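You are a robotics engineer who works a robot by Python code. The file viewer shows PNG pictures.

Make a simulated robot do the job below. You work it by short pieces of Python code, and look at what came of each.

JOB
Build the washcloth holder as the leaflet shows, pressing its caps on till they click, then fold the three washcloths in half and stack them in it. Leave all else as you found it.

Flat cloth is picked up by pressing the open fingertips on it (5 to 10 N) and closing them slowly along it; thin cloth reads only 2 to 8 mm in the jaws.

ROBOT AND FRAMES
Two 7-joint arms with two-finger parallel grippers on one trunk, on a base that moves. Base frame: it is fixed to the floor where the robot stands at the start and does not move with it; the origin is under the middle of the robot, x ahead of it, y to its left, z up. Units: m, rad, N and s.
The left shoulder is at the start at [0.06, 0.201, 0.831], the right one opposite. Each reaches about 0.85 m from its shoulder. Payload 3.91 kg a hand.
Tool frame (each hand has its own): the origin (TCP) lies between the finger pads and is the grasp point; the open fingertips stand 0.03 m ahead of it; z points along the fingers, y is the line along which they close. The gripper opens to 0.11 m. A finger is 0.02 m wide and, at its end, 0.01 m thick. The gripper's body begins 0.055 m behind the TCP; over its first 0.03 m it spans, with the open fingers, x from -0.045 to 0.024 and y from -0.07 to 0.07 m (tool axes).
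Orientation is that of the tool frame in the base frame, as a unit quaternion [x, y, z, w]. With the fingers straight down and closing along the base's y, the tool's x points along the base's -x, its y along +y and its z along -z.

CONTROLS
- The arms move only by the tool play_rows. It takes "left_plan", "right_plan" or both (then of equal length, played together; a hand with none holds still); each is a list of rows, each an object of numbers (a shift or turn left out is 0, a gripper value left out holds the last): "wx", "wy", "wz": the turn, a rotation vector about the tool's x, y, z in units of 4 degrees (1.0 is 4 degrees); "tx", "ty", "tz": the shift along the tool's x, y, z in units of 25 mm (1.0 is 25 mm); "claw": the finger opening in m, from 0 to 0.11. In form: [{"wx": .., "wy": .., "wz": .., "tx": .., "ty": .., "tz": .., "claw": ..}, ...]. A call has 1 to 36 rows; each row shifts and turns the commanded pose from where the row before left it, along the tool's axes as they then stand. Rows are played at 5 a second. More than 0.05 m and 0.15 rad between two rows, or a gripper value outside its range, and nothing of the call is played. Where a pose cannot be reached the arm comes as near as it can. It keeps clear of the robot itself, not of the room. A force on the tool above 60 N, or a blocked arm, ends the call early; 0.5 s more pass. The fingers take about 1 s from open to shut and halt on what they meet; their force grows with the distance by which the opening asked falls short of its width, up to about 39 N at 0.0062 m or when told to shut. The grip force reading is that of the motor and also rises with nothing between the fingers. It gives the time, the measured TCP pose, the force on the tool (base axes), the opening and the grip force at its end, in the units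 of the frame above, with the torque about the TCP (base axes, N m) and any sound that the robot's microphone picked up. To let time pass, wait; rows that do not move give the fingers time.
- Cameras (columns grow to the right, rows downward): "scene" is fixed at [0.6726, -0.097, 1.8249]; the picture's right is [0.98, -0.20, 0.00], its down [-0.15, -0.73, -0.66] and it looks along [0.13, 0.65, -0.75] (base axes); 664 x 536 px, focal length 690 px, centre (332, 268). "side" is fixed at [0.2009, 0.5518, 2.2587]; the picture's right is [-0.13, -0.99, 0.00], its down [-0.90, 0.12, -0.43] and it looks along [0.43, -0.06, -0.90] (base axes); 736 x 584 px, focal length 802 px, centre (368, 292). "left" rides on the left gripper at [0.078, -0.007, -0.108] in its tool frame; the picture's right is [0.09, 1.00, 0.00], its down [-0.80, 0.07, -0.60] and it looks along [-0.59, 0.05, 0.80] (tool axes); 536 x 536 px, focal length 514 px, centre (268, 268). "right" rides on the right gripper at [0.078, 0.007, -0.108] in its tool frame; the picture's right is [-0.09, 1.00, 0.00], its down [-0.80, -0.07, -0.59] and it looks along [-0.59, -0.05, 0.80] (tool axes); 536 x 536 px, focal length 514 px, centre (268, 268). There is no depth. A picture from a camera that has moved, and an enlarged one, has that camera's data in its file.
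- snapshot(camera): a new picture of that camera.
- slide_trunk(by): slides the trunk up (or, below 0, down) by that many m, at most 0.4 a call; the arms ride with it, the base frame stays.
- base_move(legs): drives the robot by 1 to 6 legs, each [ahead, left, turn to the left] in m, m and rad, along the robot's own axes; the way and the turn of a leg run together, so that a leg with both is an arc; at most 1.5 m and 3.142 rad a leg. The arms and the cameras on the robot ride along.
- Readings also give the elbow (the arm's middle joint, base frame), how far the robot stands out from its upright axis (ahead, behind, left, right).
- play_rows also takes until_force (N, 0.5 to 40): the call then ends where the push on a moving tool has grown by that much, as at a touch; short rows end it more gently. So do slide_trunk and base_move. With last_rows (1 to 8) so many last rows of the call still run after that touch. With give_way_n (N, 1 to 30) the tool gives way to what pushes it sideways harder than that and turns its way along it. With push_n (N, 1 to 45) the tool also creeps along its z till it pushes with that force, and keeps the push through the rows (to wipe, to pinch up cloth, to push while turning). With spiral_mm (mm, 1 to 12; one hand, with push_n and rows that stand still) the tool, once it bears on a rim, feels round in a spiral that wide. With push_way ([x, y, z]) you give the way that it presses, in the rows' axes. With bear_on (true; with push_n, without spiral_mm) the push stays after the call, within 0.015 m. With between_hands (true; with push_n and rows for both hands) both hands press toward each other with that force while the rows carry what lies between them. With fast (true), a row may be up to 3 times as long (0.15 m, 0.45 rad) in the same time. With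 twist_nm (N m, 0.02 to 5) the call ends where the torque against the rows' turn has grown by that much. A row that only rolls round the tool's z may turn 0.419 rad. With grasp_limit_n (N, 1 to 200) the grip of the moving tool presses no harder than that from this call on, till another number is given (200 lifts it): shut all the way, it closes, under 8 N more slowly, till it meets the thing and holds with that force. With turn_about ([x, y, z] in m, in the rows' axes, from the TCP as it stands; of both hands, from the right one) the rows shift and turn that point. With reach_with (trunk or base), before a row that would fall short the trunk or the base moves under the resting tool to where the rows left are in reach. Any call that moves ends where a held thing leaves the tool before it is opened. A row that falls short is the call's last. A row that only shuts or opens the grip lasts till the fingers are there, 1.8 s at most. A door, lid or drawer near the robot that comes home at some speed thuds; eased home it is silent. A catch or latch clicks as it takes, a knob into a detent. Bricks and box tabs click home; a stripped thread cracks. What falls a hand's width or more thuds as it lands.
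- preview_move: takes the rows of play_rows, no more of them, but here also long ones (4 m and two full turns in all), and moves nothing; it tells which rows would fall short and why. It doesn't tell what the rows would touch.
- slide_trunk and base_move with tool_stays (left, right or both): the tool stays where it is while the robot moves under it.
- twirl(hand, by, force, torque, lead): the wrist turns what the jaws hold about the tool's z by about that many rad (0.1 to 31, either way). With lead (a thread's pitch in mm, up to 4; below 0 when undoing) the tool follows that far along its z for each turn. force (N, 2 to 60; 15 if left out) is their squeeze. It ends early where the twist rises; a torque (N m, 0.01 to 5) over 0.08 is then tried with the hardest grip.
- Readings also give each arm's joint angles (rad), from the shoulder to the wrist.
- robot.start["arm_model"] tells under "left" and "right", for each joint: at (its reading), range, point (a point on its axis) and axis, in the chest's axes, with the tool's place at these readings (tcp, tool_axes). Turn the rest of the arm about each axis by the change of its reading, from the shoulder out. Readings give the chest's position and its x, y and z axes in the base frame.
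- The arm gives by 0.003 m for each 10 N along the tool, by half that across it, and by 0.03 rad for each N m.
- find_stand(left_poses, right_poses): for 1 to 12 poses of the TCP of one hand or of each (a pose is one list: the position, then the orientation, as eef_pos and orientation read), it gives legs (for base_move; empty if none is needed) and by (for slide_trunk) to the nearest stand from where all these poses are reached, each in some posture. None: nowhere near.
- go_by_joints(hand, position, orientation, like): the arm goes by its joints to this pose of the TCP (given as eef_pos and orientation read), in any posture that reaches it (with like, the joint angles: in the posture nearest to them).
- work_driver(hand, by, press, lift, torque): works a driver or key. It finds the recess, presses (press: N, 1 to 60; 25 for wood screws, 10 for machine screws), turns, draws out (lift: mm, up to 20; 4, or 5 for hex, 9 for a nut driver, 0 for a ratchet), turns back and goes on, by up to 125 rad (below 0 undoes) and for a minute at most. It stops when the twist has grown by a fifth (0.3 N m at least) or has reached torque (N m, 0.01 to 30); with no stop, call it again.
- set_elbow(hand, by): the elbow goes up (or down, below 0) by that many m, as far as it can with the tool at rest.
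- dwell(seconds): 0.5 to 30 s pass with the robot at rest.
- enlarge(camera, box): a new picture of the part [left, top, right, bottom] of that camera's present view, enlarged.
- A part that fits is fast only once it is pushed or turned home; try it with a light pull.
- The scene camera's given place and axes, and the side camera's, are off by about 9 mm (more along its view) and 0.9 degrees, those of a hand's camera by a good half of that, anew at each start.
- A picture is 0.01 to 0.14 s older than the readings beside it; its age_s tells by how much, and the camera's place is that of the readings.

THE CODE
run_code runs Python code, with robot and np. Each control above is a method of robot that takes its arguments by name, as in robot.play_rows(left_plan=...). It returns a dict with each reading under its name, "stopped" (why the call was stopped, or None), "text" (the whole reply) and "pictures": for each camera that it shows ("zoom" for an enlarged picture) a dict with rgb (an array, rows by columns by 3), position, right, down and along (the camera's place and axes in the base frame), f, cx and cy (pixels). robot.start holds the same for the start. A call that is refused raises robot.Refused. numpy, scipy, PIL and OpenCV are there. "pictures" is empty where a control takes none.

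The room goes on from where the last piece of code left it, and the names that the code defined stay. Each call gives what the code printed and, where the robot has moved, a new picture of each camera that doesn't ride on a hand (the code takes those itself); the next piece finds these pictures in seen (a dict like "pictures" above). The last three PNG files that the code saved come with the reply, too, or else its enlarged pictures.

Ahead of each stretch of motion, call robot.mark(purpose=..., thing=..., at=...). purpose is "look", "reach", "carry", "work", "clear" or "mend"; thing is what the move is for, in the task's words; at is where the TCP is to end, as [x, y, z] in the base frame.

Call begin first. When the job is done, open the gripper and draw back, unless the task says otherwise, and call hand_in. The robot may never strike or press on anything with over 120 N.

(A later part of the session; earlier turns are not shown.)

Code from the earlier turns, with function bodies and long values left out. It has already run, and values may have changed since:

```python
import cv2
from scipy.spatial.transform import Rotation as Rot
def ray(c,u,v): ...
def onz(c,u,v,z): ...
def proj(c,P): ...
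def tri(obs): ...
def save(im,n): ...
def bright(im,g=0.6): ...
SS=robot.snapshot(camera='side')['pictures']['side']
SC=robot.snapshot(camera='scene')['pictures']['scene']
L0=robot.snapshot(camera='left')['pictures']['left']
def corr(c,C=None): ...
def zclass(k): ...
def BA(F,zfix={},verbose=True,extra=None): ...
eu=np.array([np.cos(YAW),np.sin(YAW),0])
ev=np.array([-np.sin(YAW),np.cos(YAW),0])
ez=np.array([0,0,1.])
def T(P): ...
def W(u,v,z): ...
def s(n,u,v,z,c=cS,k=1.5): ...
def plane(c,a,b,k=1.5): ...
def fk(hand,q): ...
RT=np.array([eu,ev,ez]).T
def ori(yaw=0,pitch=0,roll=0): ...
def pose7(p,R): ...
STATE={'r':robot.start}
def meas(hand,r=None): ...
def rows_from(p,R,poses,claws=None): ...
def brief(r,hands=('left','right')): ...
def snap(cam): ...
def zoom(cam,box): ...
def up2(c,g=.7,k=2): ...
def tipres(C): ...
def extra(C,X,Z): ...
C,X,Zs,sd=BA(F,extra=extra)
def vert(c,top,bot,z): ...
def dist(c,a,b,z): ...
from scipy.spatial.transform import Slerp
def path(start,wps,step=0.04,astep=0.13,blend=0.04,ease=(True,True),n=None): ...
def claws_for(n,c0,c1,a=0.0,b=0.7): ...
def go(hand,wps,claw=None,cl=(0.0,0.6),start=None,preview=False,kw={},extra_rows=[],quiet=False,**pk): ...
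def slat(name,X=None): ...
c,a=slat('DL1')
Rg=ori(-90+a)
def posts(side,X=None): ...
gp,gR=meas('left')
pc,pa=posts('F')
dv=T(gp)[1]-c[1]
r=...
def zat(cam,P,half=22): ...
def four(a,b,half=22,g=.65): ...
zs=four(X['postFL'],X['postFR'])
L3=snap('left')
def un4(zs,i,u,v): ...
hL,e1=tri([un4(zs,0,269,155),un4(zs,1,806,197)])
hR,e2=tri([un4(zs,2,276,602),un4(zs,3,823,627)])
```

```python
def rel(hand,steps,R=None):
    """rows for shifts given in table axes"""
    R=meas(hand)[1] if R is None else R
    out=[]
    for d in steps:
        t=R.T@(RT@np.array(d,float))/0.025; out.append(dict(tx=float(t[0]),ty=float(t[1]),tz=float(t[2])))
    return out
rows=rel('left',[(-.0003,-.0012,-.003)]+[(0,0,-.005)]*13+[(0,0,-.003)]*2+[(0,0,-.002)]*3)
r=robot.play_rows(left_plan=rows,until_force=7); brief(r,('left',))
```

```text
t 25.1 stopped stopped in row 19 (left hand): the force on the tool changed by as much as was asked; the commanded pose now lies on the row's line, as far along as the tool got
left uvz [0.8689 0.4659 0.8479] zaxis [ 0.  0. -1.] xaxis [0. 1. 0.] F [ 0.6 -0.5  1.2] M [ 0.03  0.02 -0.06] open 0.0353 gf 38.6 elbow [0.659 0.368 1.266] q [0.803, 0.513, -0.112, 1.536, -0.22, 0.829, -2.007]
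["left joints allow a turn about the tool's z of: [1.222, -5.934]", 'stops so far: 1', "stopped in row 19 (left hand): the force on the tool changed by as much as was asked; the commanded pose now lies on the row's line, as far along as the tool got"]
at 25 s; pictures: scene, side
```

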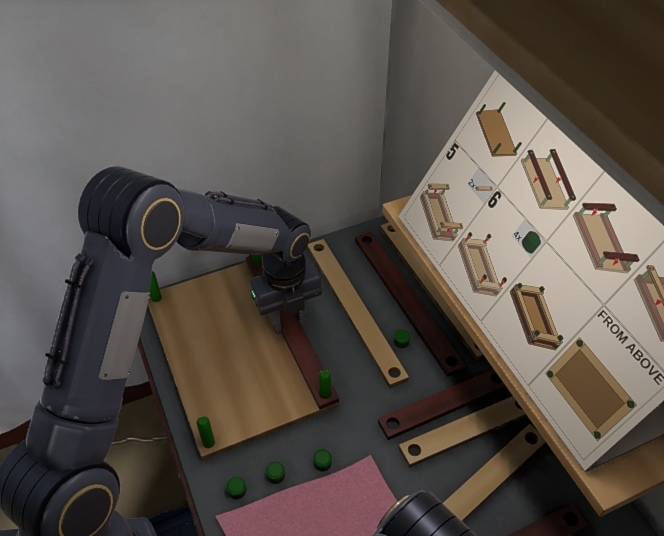

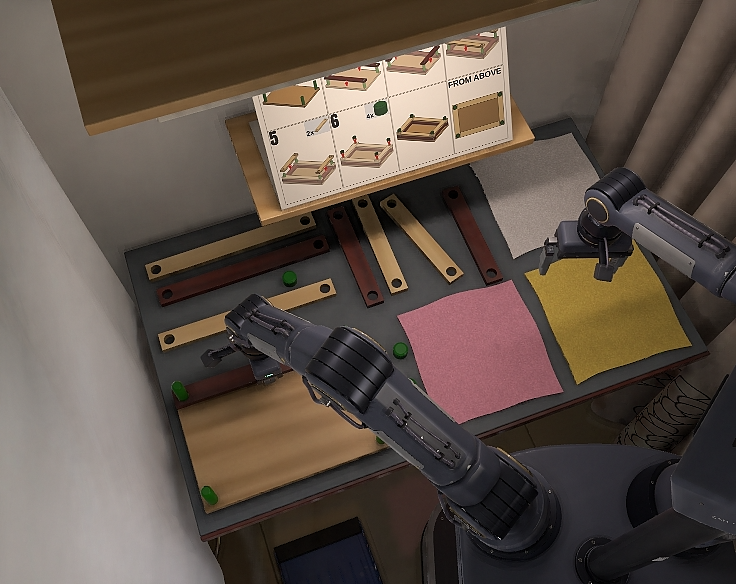

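```python
def chest(r=None):
    r=r or STATE['r']; return np.array(r['chest position']),np.array(r['chest axes'])
cp,cA=chest(); q=np.array(r['left_joint angles'])
for M,n in ((cA,'cols'),(cA.T,'rows')):
    p_,R_,pts=fk('left',q); print(n,(cp+M@p_).round(4),r['left_eef_pos'],(cp+M@pts[3]).round(3),r['left_elbow'])
def arm_pts(sh,p,R,sw=0.0):
    w=p-0.205*R[:,2]; d=w-sh; D=np.linalg.norm(d); d=d/D
    a=(0.338**2-0.312**2+D*D)/(2*D); h=np.sqrt(max(0.338**2-a*a,0))
    up=ez-d*(d@ez); up/=np.linalg.norm(up); side=np.cross(up,d)
    return w,sh+a*d+h*(np.cos(sw)*up+np.sin(sw)*side),D
def boxdist(P,lo,hi):
    P=np.atleast_2d(P)@RT; return np.linalg.norm(np.maximum(np.maximum(np.array(lo)-P,P-np.array(hi)),0),axis=1)
def shelf_clear(sh,p,R,sw=0.0):
    w,e,D=arm_pts(sh,p,R,sw)
    t=np.linspace(0,1,30)[:,None]; P=w+(e-w)*t; rad=0.04+0.012*t[:,0]
    d1=(boxdist(P,(1.005,-.098,1.104),(1.225,.403,1.45))-rad).min()
    cam=p+R@np.array([.078,0,-.108]); d2=boxdist(cam,(1.005,-.098,1.104),(1.225,.403,1.45))[0]-0.025
    return round(D,3),round(min(d1,d2),3)
def shoulder(hand,dz=0):
    cp,cA=chest(); return cp+cA@np.array([.0587,.2004 if hand=='left' else -.2024,0])+[0,0,dz]
ZT=0.7992
def tip_pose(u,v,h,R):
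    """pose with the fingertip centre over (u,v) and the lowest tip corner h above the table"""
    z=ZT+h+0.0095*abs(R[2,0])
    return (W(u,v,z)-0.03*R[:,2],R)
print(T(shoulder('left')),T(shoulder('right')))
c,a=slat('DL2')
for dz in (0,-.06,-.1):
  for rho in (35,42,48):
    R=ori(-90,0,rho)
    print(dz,rho,[shelf_clear(shoulder('left',dz),*tip_pose(u,c[1]+.01,h,R)) for u,h in ((1.0964,.001),(1.09,.026),(1.05,.026),(1.01,.026),(.97,.05),(.93,.095))])
```

```text
cols [0.6194 0.7188 0.8529] [0.7471, 0.6433, 0.8479] [0.47  0.54  1.267] [0.5634, 0.5019, 1.2657]
rows [0.7463 0.6427 0.8502] [0.7471, 0.6433, 0.8479] [0.563 0.502 1.265] [0.5634, 0.5019, 1.2657]
[0.43986404 0.22593136 1.02994614] [ 0.3967033  -0.17454588  1.02946278]
0 35 [(np.float64(0.664), np.float64(0.058)), (np.float64(0.657), np.float64(0.037)), (np.float64(0.617), np.float64(0.018)), (np.float64(0.578), np.float64(0.026)), (np.float64(0.539), np.float64(0.027)), (np.float64(0.503), np.float64(0.036))]
0 42 [(np.float64(0.662), np.float64(0.072)), (np.float64(0.654), np.float64(0.051)), (np.float64(0.615), np.float64(0.031)), (np.float64(0.575), np.float64(0.039)), (np.float64(0.535), np.float64(0.04)), (np.float64(0.497), np.float64(0.04))]
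0 48 [(np.float64(0.662), np.float64(0.086)), (np.float64(0.654), np.float64(0.065)), (np.float64(0.614), np.float64(0.043)), (np.float64(0.574), np.float64(0.05)), (np.float64(0.533), np.float64(0.051)), (np.float64(0.494), np.float64(0.048))]
-0.06 35 [(np.float64(0.664), np.float64(0.066)), (np.float64(0.659), np.float64(0.041)), (np.float64(0.62), np.float64(0.026)), (np.float64(0.58), np.float64(0.031)), (np.float64(0.544), np.float64(0.027)), (np.float64(0.514), np.float64(0.036))]
-0.06 42 [(np.float64(0.66), np.float64(0.081)), (np.float64(0.655), np.float64(0.058)), (np.float64(0.615), np.float64(0.038)), (np.float64(0.576), np.float64(0.044)), (np.float64(0.538), np.float64(0.041)), (np.float64(0.506), np.float64(0.04))]
-0.06 48 [(np.float64(0.659), np.float64(0.095)), (np.float64(0.653), np.float64(0.074)), (np.float64(0.613), np.float64(0.051)), (np.float64(0.573), np.float64(0.057)), (np.float64(0.535), np.float64(0.055)), (np.float64(0.501), np.float64(0.048))]
-0.1 35 [(np.float64(0.667), np.float64(0.066)), (np.float64(0.663), np.float64(0.041)), (np.float64(0.624), np.float64(0.031)), (np.float64(0.585), np.float64(0.034)), (np.float64(0.551), np.float64(0.027)), (np.float64(0.525), np.float64(0.036))]
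-0.1 42 [(np.float64(0.662), np.float64(0.083)), (np.float64(0.658), np.float64(0.058)), (np.float64(0.619), np.float64(0.044)), (np.float64(0.58), np.float64(0.048)), (np.float64(0.544), np.float64(0.042)), (np.float64(0.516), np.float64(0.04))]
-0.1 48 [(np.float64(0.66), np.float64(0.099)), (np.float64(0.655), np.float64(0.074)), (np.float64(0.615), np.float64(0.057)), (np.float64(0.576), np.float64(0.061)), (np.float64(0.539), np.float64(0.056)), (np.float64(0.51), np.float64(0.048))]
at 25 s; pictures: none, as the robot has not moved
```

```python
def shoulder(hand,dz=0):
    cp,cA=chest(); return cp+cA.T@np.array([.0587,.2004 if hand=='left' else -.2024,0])+[0,0,dz]
np.set_printoptions(suppress=True,linewidth=200,legacy='1.25')
print(T(shoulder('left')),T(shoulder('right')))
for dz in (0,-.06,-.1):
  for rho in (35,42,48):
    R=ori(-90,0,rho)
    print(dz,rho,[shelf_clear(shoulder('left',dz),*tip_pose(u,c[1]+.01,h,R)) for u,h in ((1.0964,.001),(1.09,.026),(1.05,.026),(1.01,.026),(.97,.05),(.93,.095))])
p,R=meas('left'); w,e,D=arm_pts(shoulder('left'),p,R); print(T(e),T(r['left_elbow']))
c2,a2=slat('LL2')
for dz in (0,-.06,-.1):
  for yw in (0,10,15,20):
    R=ori(0,0,0); R=Rot.from_euler('z',-yw,degrees=True).as_matrix()@ori(-90,0,45)
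    print(dz,yw,[shelf_clear(shoulder('left',dz),*tip_pose(u,c2[1],h,R)) for u,h in ((1.159,.001),(1.159,.02),(1.12,.02),(1.07,.026))])
```

```text
[0.48050264 0.2035383  1.02922552] [ 0.34997145 -0.17752137  1.02978944]
0 35 [(0.628, 0.026), (0.62, 0.005), (0.581, 0.006), (0.542, 0.02), (0.503, 0.026), (0.468, 0.036)]
0 42 [(0.625, 0.036), (0.617, 0.015), (0.578, 0.017), (0.538, 0.031), (0.498, 0.037), (0.461, 0.04)]
0 48 [(0.624, 0.047), (0.616, 0.027), (0.576, 0.028), (0.536, 0.041), (0.496, 0.048), (0.457, 0.048)]
-0.06 35 [(0.627, 0.037), (0.623, 0.016), (0.584, 0.015), (0.545, 0.026), (0.509, 0.027), (0.48, 0.036)]
-0.06 42 [(0.623, 0.047), (0.618, 0.027), (0.578, 0.026), (0.539, 0.038), (0.502, 0.04), (0.471, 0.04)]
-0.06 48 [(0.621, 0.058), (0.615, 0.038), (0.575, 0.038), (0.535, 0.049), (0.497, 0.052), (0.465, 0.048)]
-0.1 35 [(0.631, 0.047), (0.628, 0.026), (0.589, 0.021), (0.55, 0.03), (0.517, 0.027), (0.492, 0.036)]
-0.1 42 [(0.625, 0.057), (0.621, 0.036), (0.582, 0.033), (0.543, 0.043), (0.508, 0.041), (0.482, 0.04)]
-0.1 48 [(0.622, 0.067), (0.617, 0.047), (0.578, 0.045), (0.538, 0.055), (0.503, 0.055), (0.474, 0.048)]
[0.68020207 0.33844225 1.26621721] [0.65886884 0.36771595 1.2657    ]
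0 0 [(0.686, 0.072), (0.685, 0.058), (0.646, 0.045), (0.596, 0.019)]
0 10 [(0.658, 0.074), (0.656, 0.06), (0.618, 0.026), (0.568, 0.024)]
0 15 [(0.644, 0.057), (0.643, 0.04), (0.604, 0.024), (0.554, 0.029)]
0 20 [(0.631, 0.045), (0.63, 0.03), (0.591, 0.025), (0.542, 0.035)]
-0.06 0 [(0.684, 0.086), (0.684, 0.071), (0.645, 0.056), (0.596, 0.03)]
-0.06 10 [(0.655, 0.087), (0.656, 0.072), (0.617, 0.037), (0.568, 0.034)]
-0.06 15 [(0.642, 0.066), (0.642, 0.052), (0.603, 0.035), (0.554, 0.038)]
-0.06 20 [(0.629, 0.056), (0.629, 0.042), (0.59, 0.035), (0.541, 0.042)]
-0.1 0 [(0.685, 0.091), (0.686, 0.072), (0.648, 0.069), (0.599, 0.038)]
-0.1 10 [(0.657, 0.091), (0.658, 0.072), (0.62, 0.046), (0.571, 0.04)]
-0.1 15 [(0.643, 0.076), (0.645, 0.063), (0.606, 0.043), (0.558, 0.044)]
-0.1 20 [(0.63, 0.065), (0.632, 0.052), (0.593, 0.043), (0.545, 0.048)]
at 25 s; pictures: none, as the robot has not moved
```

```python
def yawed(deg,R): return Rot.from_euler('z',deg,degrees=True).as_matrix()@R
c,a=slat('DL2'); RHO=45; Rg=yawed(a,ori(-90,0,RHO)); OFF=0.006
def along(c,a,off,long=True):
    d=np.radians(a); return (c[0]-off*np.sin(d),c[1]+off*np.cos(d)) if long else (c[0]+off*np.cos(d),c[1]+off*np.sin(d))
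gu,gv=along(c,a,OFF)
robot.mark(purpose='clear',thing='first dark long slat',at=list(map(float,tip_pose(.96,gv,.045,Rg)[0])))
r=robot.play_rows(left_plan=[dict(claw=0.054)]); STATE['r']=r
p,R=meas('left')
wps=[(p+[0,0,.035],R),tip_pose(.96,gv,.045,Rg)]
go('left',wps,preview=True)
r=go('left',wps,step=0.03,blend=.02)
robot.mark(purpose='reach',thing='second dark long slat',at=list(map(float,tip_pose(gu,gv,.001,Rg)[0])))
r=robot.slide_trunk(by=-0.10,tool_stays='left'); brief(r)
```

```text
10 every row is in reach
t 29.1 stopped None
left uvz [0.9623 0.4305 0.8729] zaxis [-0.007  0.703 -0.712] xaxis [-0.019  0.711  0.703] F [ 0.9 -0.8 -0.3] M [-0.02 -0.02  0.03] open 0.0542 gf 0.1 elbow [0.744 0.231 1.24 ] q [0.14, 0.803, -0.541, 1.447, -0.944, 0.911, -1.059]
["left joints allow a turn about the tool's z of: [1.92, -5.236]", 'stops so far: 1']
t 31.0 stopped None
left uvz [0.9616 0.43   0.8727] zaxis [-0.011  0.704 -0.71 ] xaxis [-0.017  0.71   0.704] F [-0.4 -1.5 -0.6] M [ 0.03  0.   -0.03] open 0.0542 gf 0.1 elbow [0.701 0.241 1.186] q [0.07, 0.614, -0.536, 1.407, -0.911, 1.089, -1.241]
right uvz [ 0.7857 -0.0947  0.9505] zaxis [-0.004 -0.001 -1.   ] xaxis [-0.946  0.325  0.004] F [-0.7 -0.2 -0.6] M [-0.02 -0.03  0.02] open 0.1098 gf 0.0 elbow [ 0.493 -0.189  1.234] q [-0.764, 0.627, -0.197, 1.407, -0.18, 1.321, 0.654]
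['stops so far: 1']
at 31 s; pictures: scene, side
```

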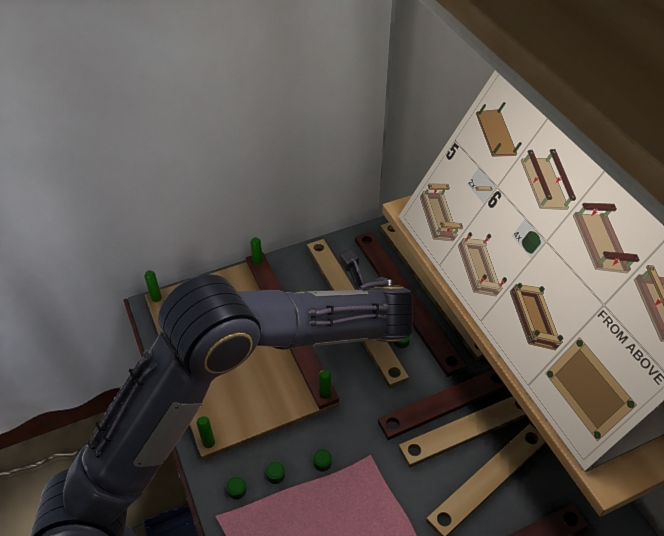

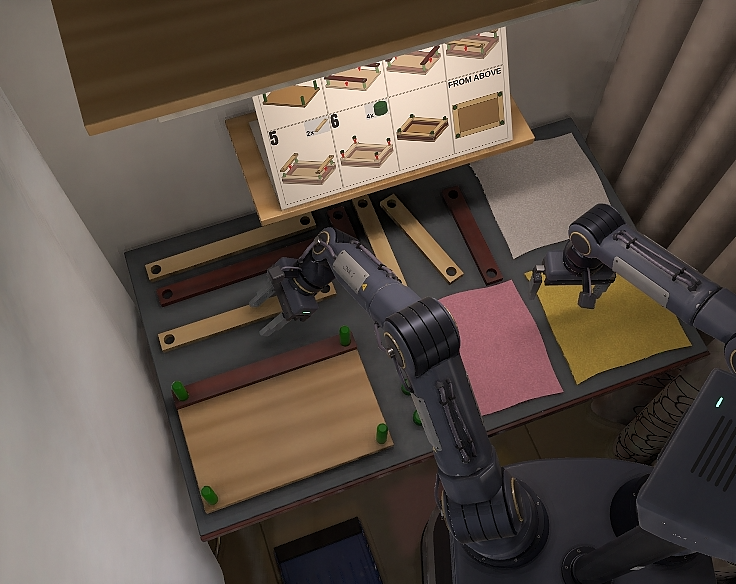

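```python
wps=[tip_pose(1.04,gv,.03,Rg),tip_pose(gu,gv,.022,Rg)]
go('left',wps,preview=True)
r=go('left',wps,step=0.03)
def overlay(c,polys,k=2,g=.7):
    im=up2(c,g,k).copy(); cc=corr(c)
    for P in polys:
        uv=np.array([proj(cc,p) for p in P])*k-0.5
        ok=np.array([(np.array(p)-cc['position'])@cc['along']>0.02 for p in P])
        for i in range(len(P)-1):
            if ok[i] and ok[i+1]: cv2.line(im,tuple((uv[i]*8).astype(int)),tuple((uv[i+1]*8).astype(int)),(0,255,255),1,cv2.LINE_AA,3)
    return im
def circ(P,r,n=25): return [np.array(P)+r*np.array([np.cos(t),np.sin(t),0]) for t in np.linspace(0,2*np.pi,n)]
def slat_poly(name):
    a,b=(X[name+'_R'],X[name+'_L']) if name[1]=='L' else (X[name+'_N'],X[name+'_F'])
    d=(b-a)/np.linalg.norm(b-a); n=np.cross(ez,d); ts=np.linspace(0,1,12)
    a2,b2=a-d*.018,b+d*.018
    return [[a2+(b2-a2)*t+n*.018 for t in ts]+[b2+(a2-b2)*t-n*.018 for t in ts]+[a2+n*.018],circ(a,.0108),circ(b,.0108)]
L4=snap('left'); save(overlay(L4,slat_poly('DL2')+slat_poly('LL2')+slat_poly('LL1')),'a.png')
```

```text
6 every row is in reach
t 32.7 stopped None
left uvz [1.0952 0.4303 0.8501] zaxis [-0.021  0.705 -0.709] xaxis [-0.012  0.709  0.705] F [ 0.3 -1.  -0.2] M [ 0.04  0.   -0.02] open 0.0542 gf 0.2 elbow [0.793 0.241 1.052] q [0.291, 1.075, -0.421, 0.548, -0.74, 1.361, -1.534]
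["left joints allow a turn about the tool's z of: [1.396, -4.712]", 'stops so far: 1']
at 33 s; pictures: scene, side, a.png
```

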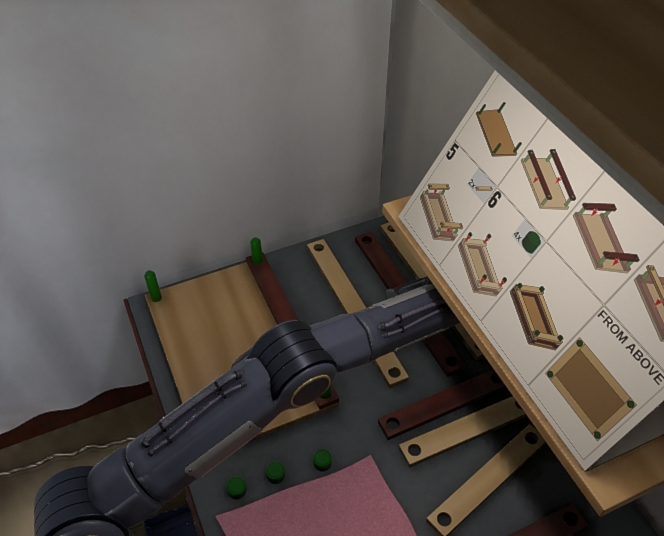

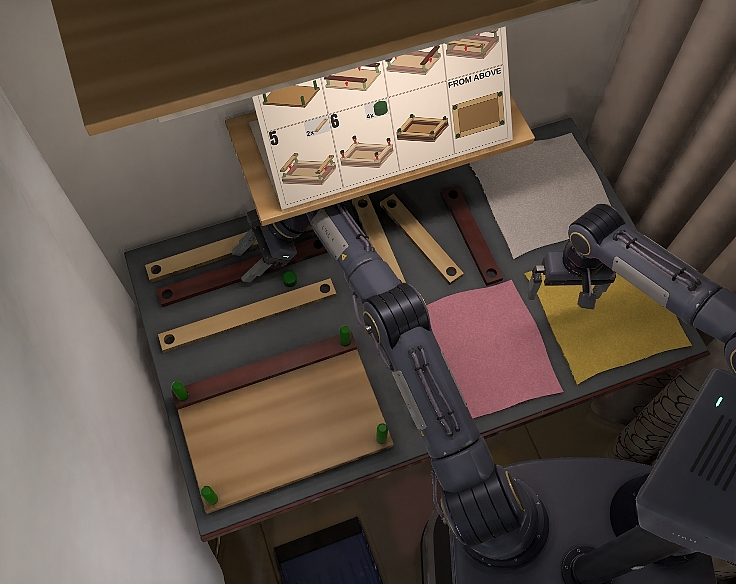

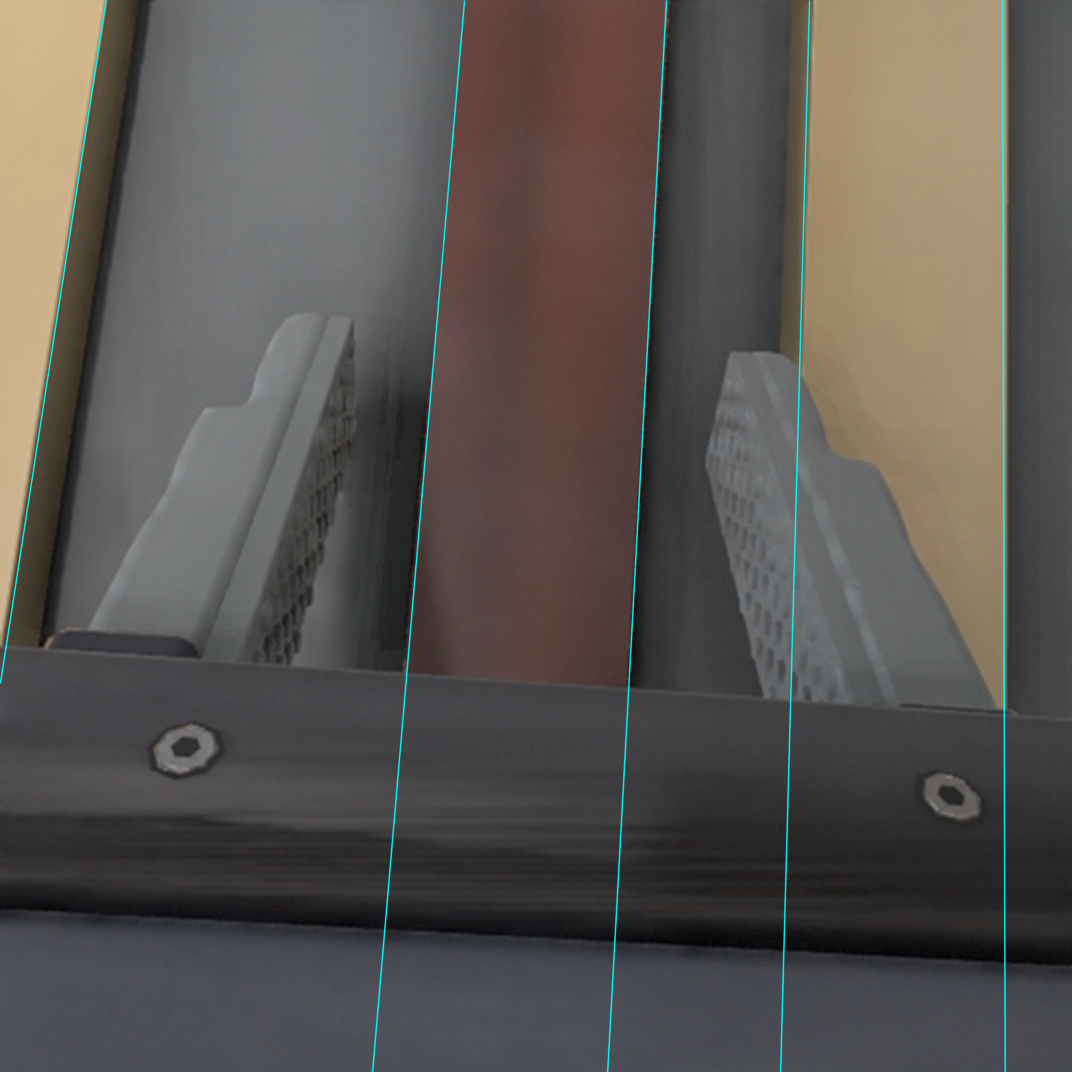

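```python
def descend_grip(hand,gu,gv,Rg,h0=.005,close=True):
    go(hand,[tip_pose(gu,gv,h0,Rg)],step=0.015,quiet=True)
    print('pre',T(meas(hand)[0]).round(4),'aim',T(tip_pose(gu,gv,h0,Rg)[0]).round(4))
    r=robot.play_rows(**{hand+'_plan':rel(hand,[(0,0,-.002)]*6+[(0,0,.0015)])},until_force=3,last_rows=1); brief(r,(hand,))
    p,R=meas(hand); print('corner h',round(p[2]+.03*R[2,2]-.0095*abs(R[2,0])-ZT,4))
    return r
r=descend_grip('left',gu,gv,Rg)
```

```text
pre [1.0982 0.4283 0.8321] aim [1.0967 0.4292 0.8321]
t 35.5 stopped None
left uvz [1.0987 0.4285 0.8304] zaxis [-0.013  0.707 -0.707] xaxis [-0.02   0.707  0.707] F [-0.1 -0.4  1.1] M [0.03 0.04 0.03] open 0.0542 gf 0.0 elbow [0.798 0.24  1.042] q [0.298, 1.103, -0.424, 0.555, -0.742, 1.328, -1.499]
["left joints allow a turn about the tool's z of: [1.571, -4.712]", 'a touch in row 4; it went on from row 7', 'stops so far: 1']
corner h 0.0033
at 36 s; pictures: scene, side
```

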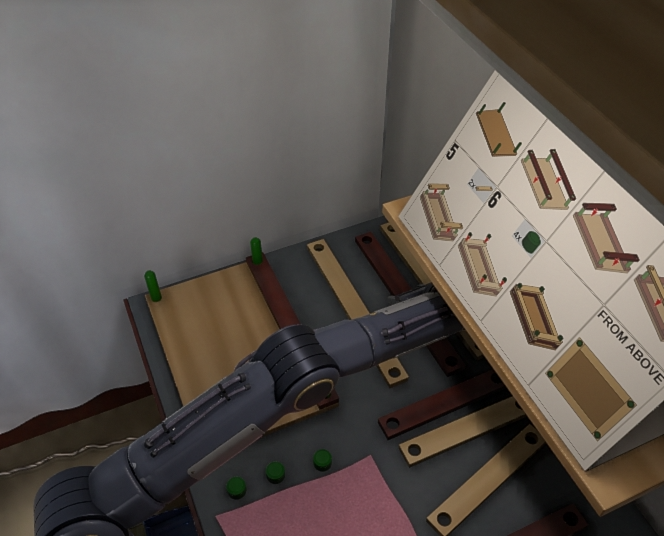

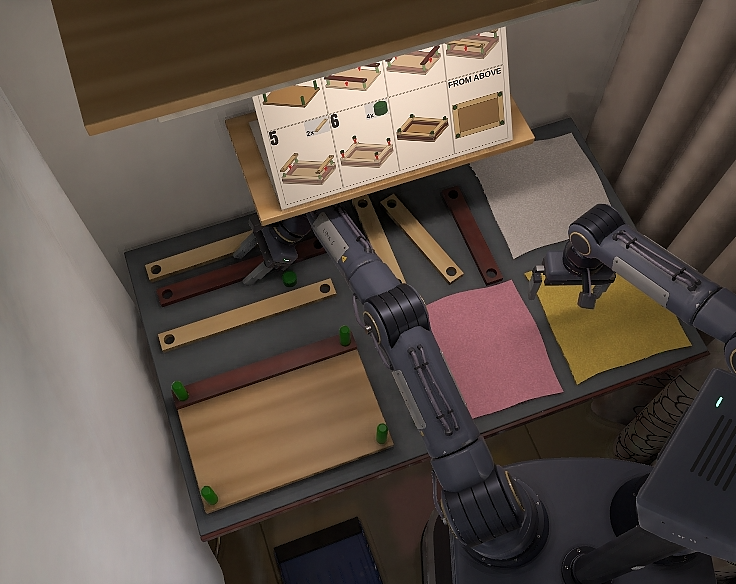

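```python
L5=snap('left'); save(overlay(L5,slat_poly('DL2')+slat_poly('LL2')+slat_poly('LL1')),'a.png')
z=zoom('side',[225,205,325,295]); save(bright(z['rgb'],.5),'b.png')
```

```text
at 36 s; pictures: a.png, b.png
```

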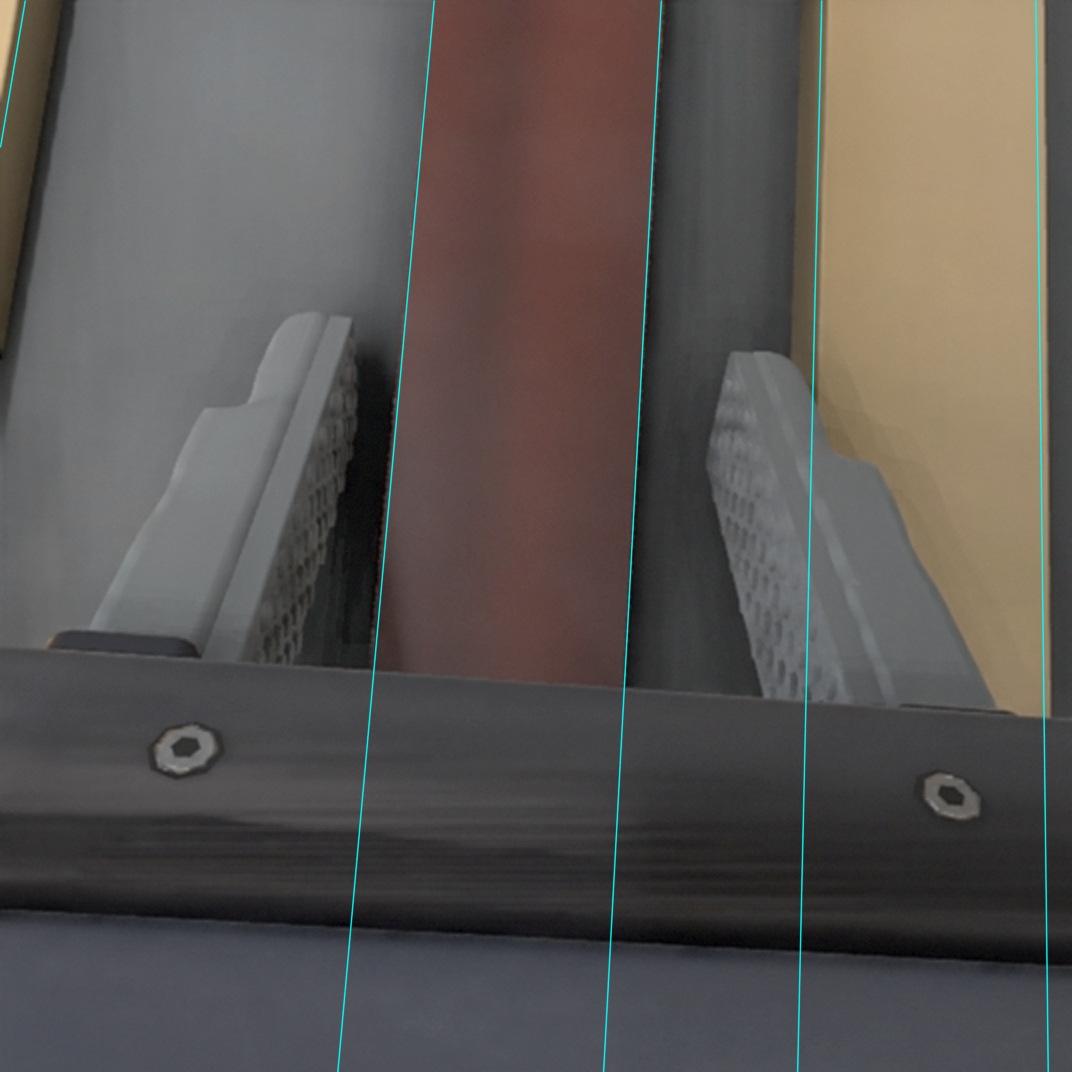

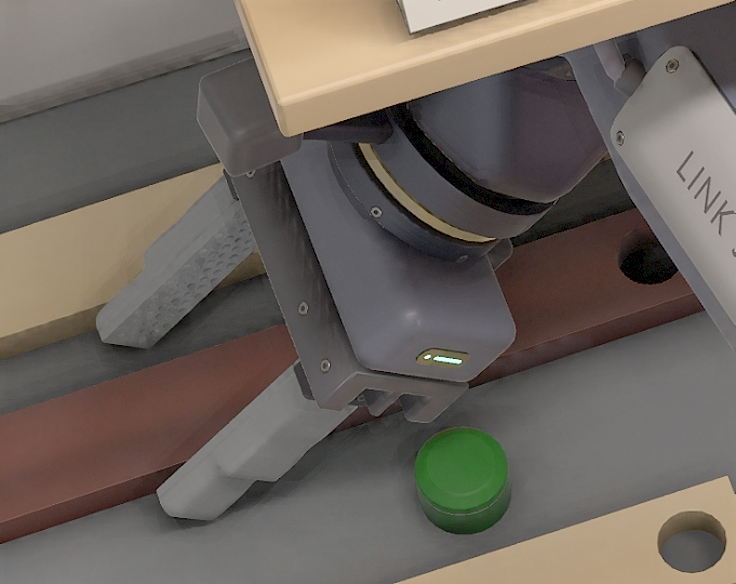

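```python
pre=meas('left')
r=robot.play_rows(left_plan=[dict(claw=0.0)]); brief(r,('left',))
def inhand(poses,c,a,long=True):
    """offset of the fingertip centre along the slat, and its height over the slat's underside"""
    d=np.radians(a); d=np.array([-np.sin(d),np.cos(d)]) if long else np.array([np.cos(d),np.sin(d)])
    tips=np.array([T(p+.03*R[:,2]) for p,R in poses]).mean(0)
    return float((tips[:2]-c[:2])@d),float(tips[2]-ZT)
def held_pose(c,a,zb,R0,off,hh,long=True):
    R=yawed(a,R0); u,v=along(c,a,off,long); return (W(u,v,zb+hh)-.03*R[:,2],R)
off,hh=inhand([pre,meas('left')],c,a); print(off,hh)
R0=ori(-90,0,RHO); pc,pa=posts('N'); print(pc,pa)
HP=lambda u,v,zb,ang: held_pose((u,v),ang,zb,R0,off,hh)
wps=[HP(c[0]-.002,c[1],.827,a),HP(1.0,c[1]+.003,.831,a*.6),HP(.94,.455,.905,pa),HP(.87,.46,.908,pa),HP(pc[0],pc[1],.906,pa),HP(pc[0],pc[1],.8915,pa)]
ps=path(meas('left'),wps,step=.035,blend=.03)
for p,R in ps: print(T(p+.03*R[:,2]-[0,0,hh]).round(3),shelf_clear(shoulder('left'),p,R))
go('left',wps,step=.035,blend=.03,preview=True)
```

```text
t 36.7 stopped None
left uvz [1.0989 0.4285 0.8309] zaxis [-0.015  0.708 -0.706] xaxis [-0.018  0.706  0.708] F [0.4 0.3 1.1] M [-0.02  0.04  0.  ] open 0.0351 gf 38.8 elbow [0.796 0.238 1.045] q [0.3, 1.107, -0.422, 0.545, -0.74, 1.335, -1.504]
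["left joints allow a turn about the tool's z of: [1.571, -4.712]", 'stops so far: 1']
0.005288237091637461 0.010254852138210313
[0.67033422 0.46651832 0.8864426 ] 0.10681119846002218
[1.097 0.45  0.811] (0.627, 0.052)
[1.086 0.45  0.827] (0.617, 0.037)
[1.052 0.451 0.829] (0.584, 0.033)
[1.018 0.452 0.831] (0.551, 0.038)
[0.99  0.454 0.845] (0.526, 0.038)
[0.968 0.457 0.87 ] (0.509, 0.028)
[0.945 0.459 0.895] (0.494, 0.028)
[0.916 0.462 0.906] (0.47, 0.051)
[0.882 0.464 0.907] (0.44, 0.084)
[0.848 0.466 0.908] (0.41, 0.118)
[0.814 0.467 0.907] (0.379, 0.152)
[0.779 0.468 0.907] (0.35, 0.186)
[0.745 0.469 0.907] (0.321, 0.221)
[0.711 0.47  0.906] (0.294, 0.255)
[0.683 0.471 0.906] (0.273, 0.282)
[0.67  0.472 0.9  ] (0.26, 0.295)
[0.67  0.472 0.892] (0.255, 0.296)
17 every row is in reach
at 37 s; pictures: scene, side
```

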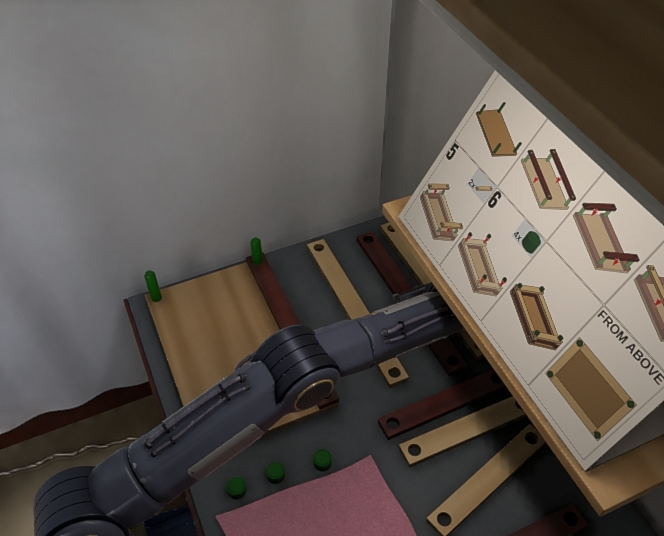

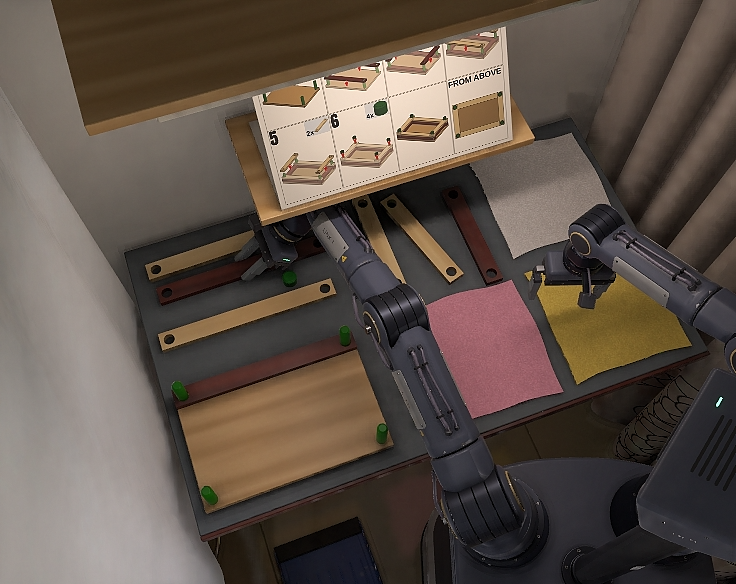

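```python
robot.mark(purpose='carry',thing='second dark long slat',at=list(map(float,HP(pc[0],pc[1],.8145,pa)[0])))
wps=[HP(c[0]-.001,c[1],.830,a),HP(1.0,c[1]+.003,.833,a*.6),HP(.94,.455,.906,pa),HP(.87,.46,.91,pa),HP(pc[0],pc[1],.908,pa),HP(pc[0],pc[1],.893,pa)]
r=go('left',wps,step=.03,blend=.025)
zs=four(X['postNL'],X['postNR'])
```

```text
t 41.2 stopped None
left uvz [0.6684 0.4526 0.9232] zaxis [ 0.008  0.704 -0.71 ] xaxis [0.001 0.71  0.704] F [ 0.9  0.3 -1.3] M [-0.03 -0.01  0.  ] open 0.0351 gf 39.2 elbow [0.398 0.355 1.221] q [-0.082, -0.386, -0.525, 2.346, -1.391, 1.328, -1.079]
["left joints allow a turn about the tool's z of: [1.92, -4.014]", 'stops so far: 1']
at 41 s; pictures: scene, side, b.png
```

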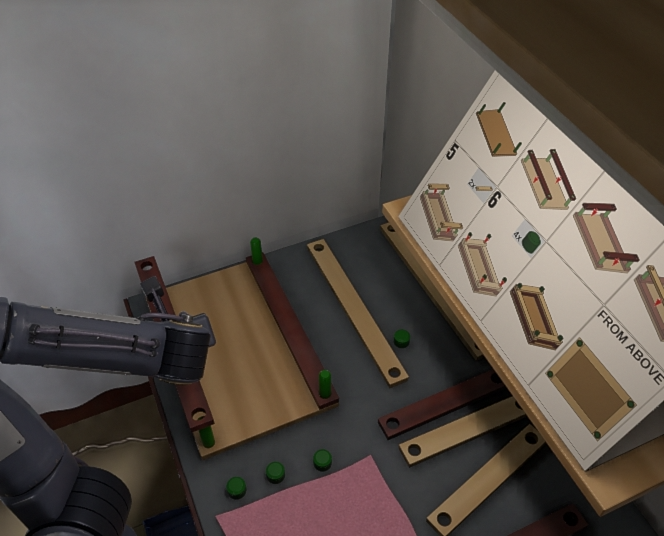

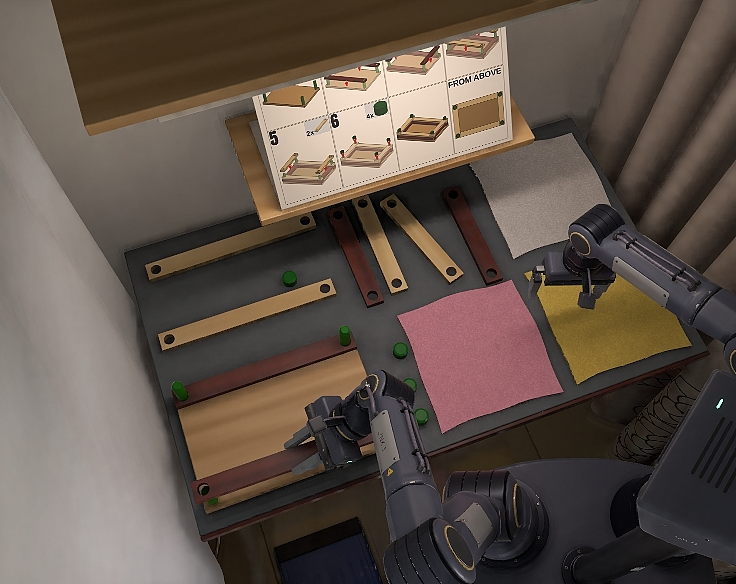

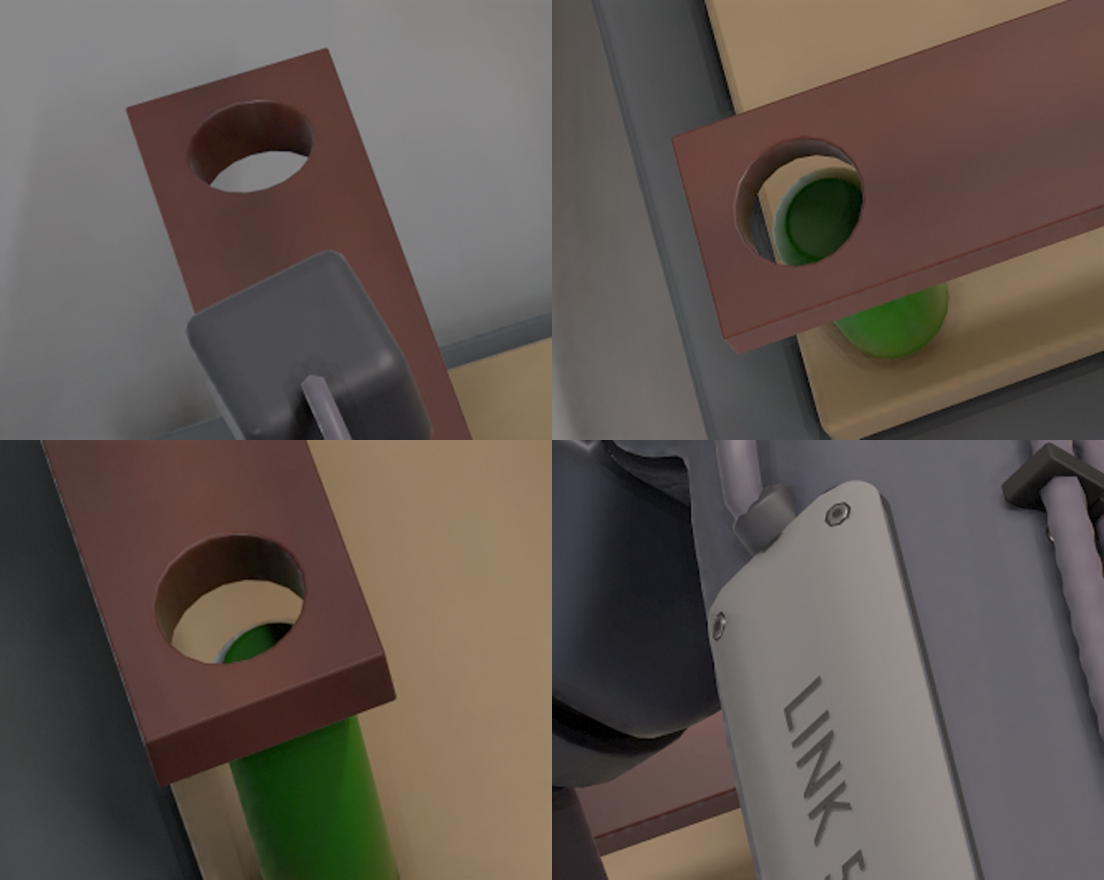

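```python
def second(hA,obs,L):
    o,d=ray(*obs); b=(o-hA)@d; cc=(o-hA)@(o-hA)-L*L; disc=b*b-cc
    ts=[-b-np.sqrt(disc),-b+np.sqrt(disc)]; Ps=[o+t*d for t in ts]
    return min(Ps,key=lambda P:abs(P[2]-hA[2]))
hL,e1=tri([un4(zs,0,250.5,146.5),un4(zs,1,799,201.5)]); hR=second(hL,un4(zs,2,231,599),.3202)
print(T(hL).round(4),e1,T(X['postNL']).round(4)); print(T(hR).round(4),T(X['postNR']).round(4))
print('aim',T(wps[-1][0]).round(4),(RT.T@wps[-1][1]).round(4))
```

```text
[0.6694 0.6289 0.9038] [0.0003143431875534334, 0.0003143431875534656] [0.67   0.6266 0.8864]
[0.6673 0.3087 0.9036] [0.6706 0.3064 0.8864]
aim [0.6704 0.4506 0.9245] [[-0.0013  1.     -0.0013]
 [ 0.7071  0.0019  0.7071]
 [ 0.7071  0.     -0.7071]]
at 41 s; pictures: none, as the robot has not moved
```

```python
def lower_on(hand,hA,hB,pA,pB,zrest,thr=7,level=False):
    p,R=meas(hand)
    hc=(hA+hB)/2; pcn=(pA+pB)/2
    dh=hA-hB; dp=pA-pB
    dy=np.arctan2(dp[1],dp[0])-np.arctan2(dh[1],dh[0]); dy=(dy+np.pi)%(2*np.pi)-np.pi
    Q=Rot.from_euler('z',dy).as_matrix()
    if level:
        Q=Rot.align_vectors([[dp[0],dp[1],0],[0,0,1]],[dh,[0,0,1]],weights=[np.inf,1])[0].as_matrix()
    drop=hc[2]-.012-zrest
    p1=np.array([pcn[0],pcn[1],hc[2]])+Q@(p-hc); R1=Q@R
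    print('shift',(T(p1)-T(p)).round(4),'yaw',np.degrees(dy).round(2),'drop',drop.round(4))
    zs_=[.002]; 
    while zs_[-1]<drop-.009: zs_.append(zs_[-1]+.005)
    while zs_[-1]<drop+.005: zs_.append(zs_[-1]+.0025)
    poses=[(p1-[0,0,z],R1) for z in zs_]
    r=robot.play_rows(**{hand+'_plan':rows_from(p,R,poses)},until_force=thr); brief(r,(hand,))
    print('went',(p[2]-meas(hand)[0][2]).round(4),'of',drop.round(4))
    return r
r=lower_on('left',hL,hR,X['postNL'],X['postNR'],.8145)
```

```text
shift [ 0.0021 -0.0023  0.    ] yaw 0.49 drop 0.0772
t 45.4 stopped stopped in row 19 (left hand): the force on the tool changed by as much as was asked; the commanded pose now lies on the row's line, as far along as the tool got
left uvz [0.6714 0.45   0.8471] zaxis [-0.006  0.71  -0.704] xaxis [-0.005  0.704  0.71 ] F [-2.6  0.1 -0.4] M [ 0.05 -0.01 -0.02] open 0.0351 gf 39.0 elbow [0.491 0.322 1.248] q [-0.03, -0.086, -0.703, 2.443, -1.562, 1.016, -0.745]
["left joints allow a turn about the tool's z of: [2.269, -3.665]", 'stops so far: 1', "stopped in row 19 (left hand): the force on the tool changed by as much as was asked; the commanded pose now lies on the row's line, as far along as the tool got"]
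went 0.0761 of 0.0772
at 45 s; pictures: scene, side
```

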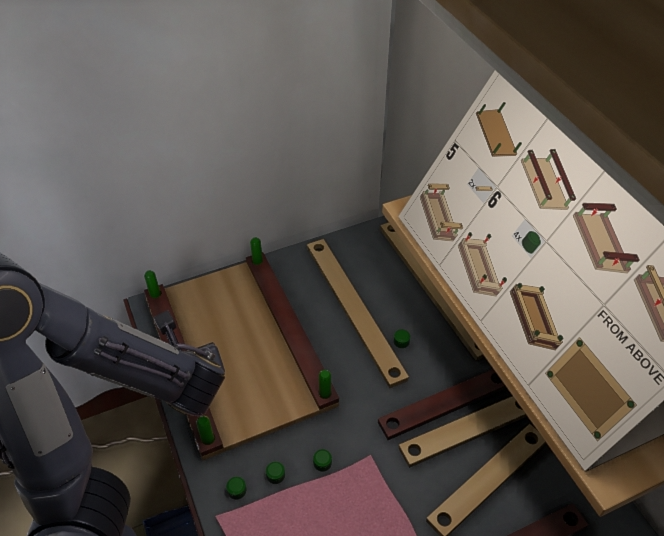

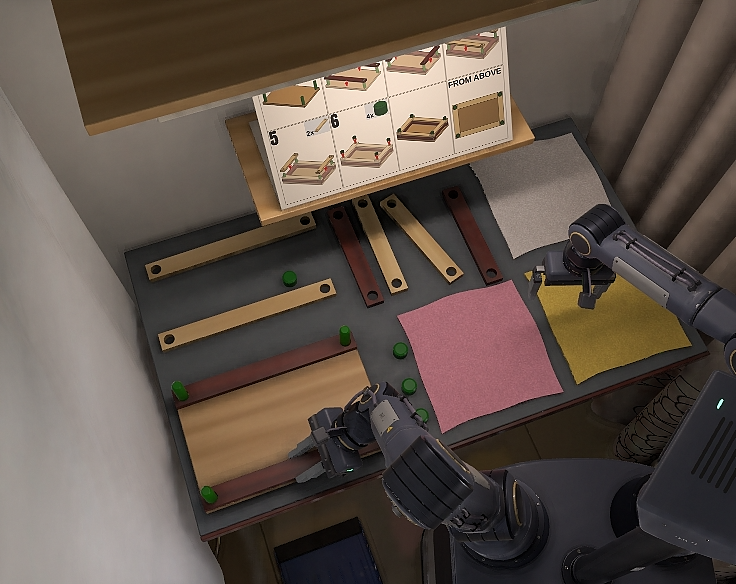

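```python
p,R=meas('left')
z=zat('side',p-.09*R[:,2],45)
polys=[]
for y in (-.06,.06):
    polys.append([p+R@np.array([x,y,zz]) for x,zz in ((-.024,-.055),(.024,-.055),(.024,-.115),(-.024,-.115),(-.024,-.055))])
save(overlay(z,polys,k=1,g=.5),'a.png')
# hem of the sheet
cC,cS,cL=corr(SC),corr(SS),corr(L0)
hem_sc=[(0,652),(40,630),(80,615),(120,597),(160,582),(200,577),(222,574)]
hem_l=[(1050,3),(1030,60),(1014,130),(1017,230),(1003,300),(985,368)]
for zz in (.3,.35,.4,.45,.5):
    print(zz,'scene',[tuple(T(onz(cC,u/1.5,v/1.5,zz))[:2].round(3)) for u,v in hem_sc[3:]])
    print(zz,'left ',[tuple(T(onz(cL,u/2,v/2,zz))[:2].round(3)) for u,v in hem_l[:5]])
    print(zz,'side ',[tuple(T(onz(cS,u/1.5,v/1.5,zz))[:2].round(3)) for u,v in ((337,874),(325,840),(312,815))])
# plane sweep
from scipy.ndimage import gaussian_filter,map_coordinates
def warp(c,img,v,us,zs_):
    U,Z=np.meshgrid(us,zs_); P=U[...,None]*eu+v*ev+Z[...,None]*ez; q=P-c['position']; d=q@c['along']
    x=c['cx']+c['f']*(q@c['right'])/d-.5; y=c['cy']+c['f']*(q@c['down'])/d-.5
    return map_coordinates(np.log(img.astype(float).mean(2)+5),[y,x],order=1,cval=np.nan)
us=np.arange(.6,1.15,.003); zs_=np.arange(1.45,.82,-.003)
ims=[]
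for c_,im in ((cC,SC['rgb']),(cS,SS['rgb'])):
    w=warp(c_,im,.70,us,zs_); w=np.nan_to_num(w,nan=np.nanmean(w)); w=gaussian_filter(w,1.5)-gaussian_filter(w,15)
    ims.append(np.clip(128+w/ .06*128,0,255))
save(cv2.resize(np.hstack(ims).astype(np.uint8),None,fx=3,fy=3),'b.png')
```

```text
0.3 scene [(0.429, 0.835), (0.496, 0.837), (0.56, 0.819), (0.596, 0.81)]
0.3 left  [(0.579, 0.776), (0.617, 0.768), (0.668, 0.763), (0.751, 0.778), (0.814, 0.775)]
0.3 side  [(0.605, 0.7), (0.659, 0.704), (0.703, 0.713)]
0.35 scene [(0.436, 0.8), (0.501, 0.801), (0.563, 0.784), (0.597, 0.775)]
0.35 left  [(0.568, 0.755), (0.604, 0.747), (0.652, 0.743), (0.73, 0.756), (0.789, 0.754)]
0.35 side  [(0.597, 0.694), (0.651, 0.698), (0.693, 0.707)]
0.4 scene [(0.443, 0.764), (0.506, 0.766), (0.565, 0.749), (0.599, 0.741)]
0.4 left  [(0.557, 0.733), (0.591, 0.726), (0.636, 0.722), (0.709, 0.735), (0.764, 0.732)]
0.4 side  [(0.59, 0.689), (0.642, 0.693), (0.683, 0.701)]
0.45 scene [(0.45, 0.729), (0.51, 0.73), (0.568, 0.714), (0.6, 0.706)]
0.45 left  [(0.546, 0.712), (0.578, 0.705), (0.62, 0.701), (0.688, 0.713), (0.739, 0.711)]
0.45 side  [(0.582, 0.684), (0.633, 0.687), (0.673, 0.696)]
0.5 scene [(0.457, 0.693), (0.515, 0.695), (0.57, 0.68), (0.601, 0.671)]
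0.5 left  [(0.536, 0.691), (0.565, 0.684), (0.604, 0.681), (0.667, 0.692), (0.715, 0.69)]
0.5 side  [(0.575, 0.678), (0.624, 0.682), (0.663, 0.69)]
at 45 s; pictures: a.png, b.png
```

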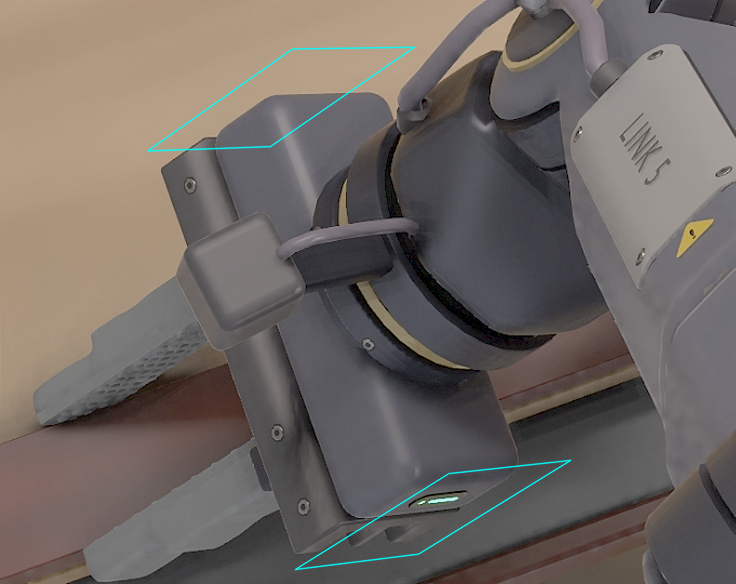

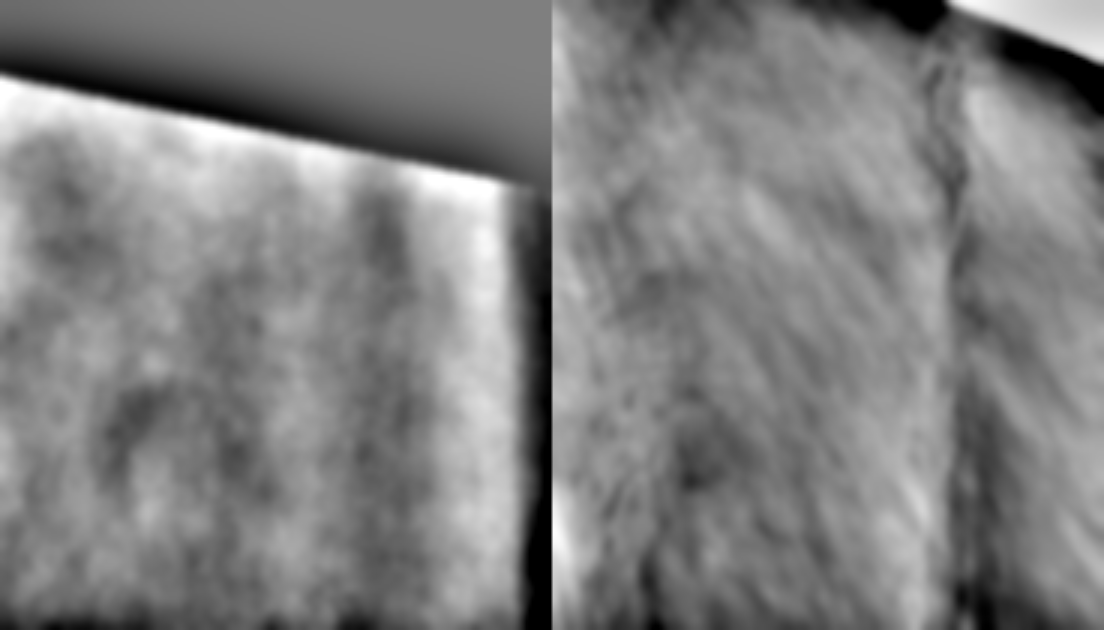

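```python
c,a=slat('DS1'); PIT=22; R0=ori(0,PIT); Rg=yawed(a,R0); gu,gv=along(c,a,-.003,False)
p,R=meas('left')
Rmid=Slerp([0,1],Rot.from_matrix([R,Rg]))([.15,.75]).as_matrix()
wps=[(p+W(.005,-.012,.045),R),(W(.74,.42,.945),Rmid[0]),(W(.92,.27,.945),Rmid[1]),tip_pose(gu-.01,gv,.045,Rg),tip_pose(gu,gv,.022,Rg)]
for p_,R_ in path((p,R),wps,step=.04): print(T(p_+.03*R_[:,2]).round(3),shelf_clear(shoulder('left'),p_,R_))
go('left',wps,preview=True)
```

```text
[0.673 0.468 0.839] (0.229, 0.305)
[0.678 0.461 0.864] (0.241, 0.294)
[0.7   0.451 0.89 ] (0.277, 0.262)
[0.728 0.441 0.91 ] (0.317, 0.229)
[0.751 0.426 0.92 ] (0.346, 0.204)
[0.772 0.408 0.919] (0.366, 0.184)
[0.792 0.389 0.918] (0.383, 0.166)
[0.813 0.371 0.918] (0.399, 0.149)
[0.834 0.352 0.917] (0.414, 0.133)
[0.855 0.334 0.916] (0.427, 0.119)
[0.877 0.315 0.916] (0.438, 0.106)
[0.898 0.297 0.916] (0.448, 0.094)
[0.921 0.279 0.913] (0.457, 0.082)
[0.948 0.263 0.902] (0.465, 0.066)
[0.979 0.249 0.883] (0.473, 0.048)
[1.01  0.235 0.865] (0.481, 0.032)
[1.034 0.224 0.85 ] (0.489, 0.026)
[1.046 0.222 0.834] (0.493, 0.031)
[1.05  0.222 0.825] (0.494, 0.035)
19 every row is in reach
at 45 s; pictures: scene, side
```

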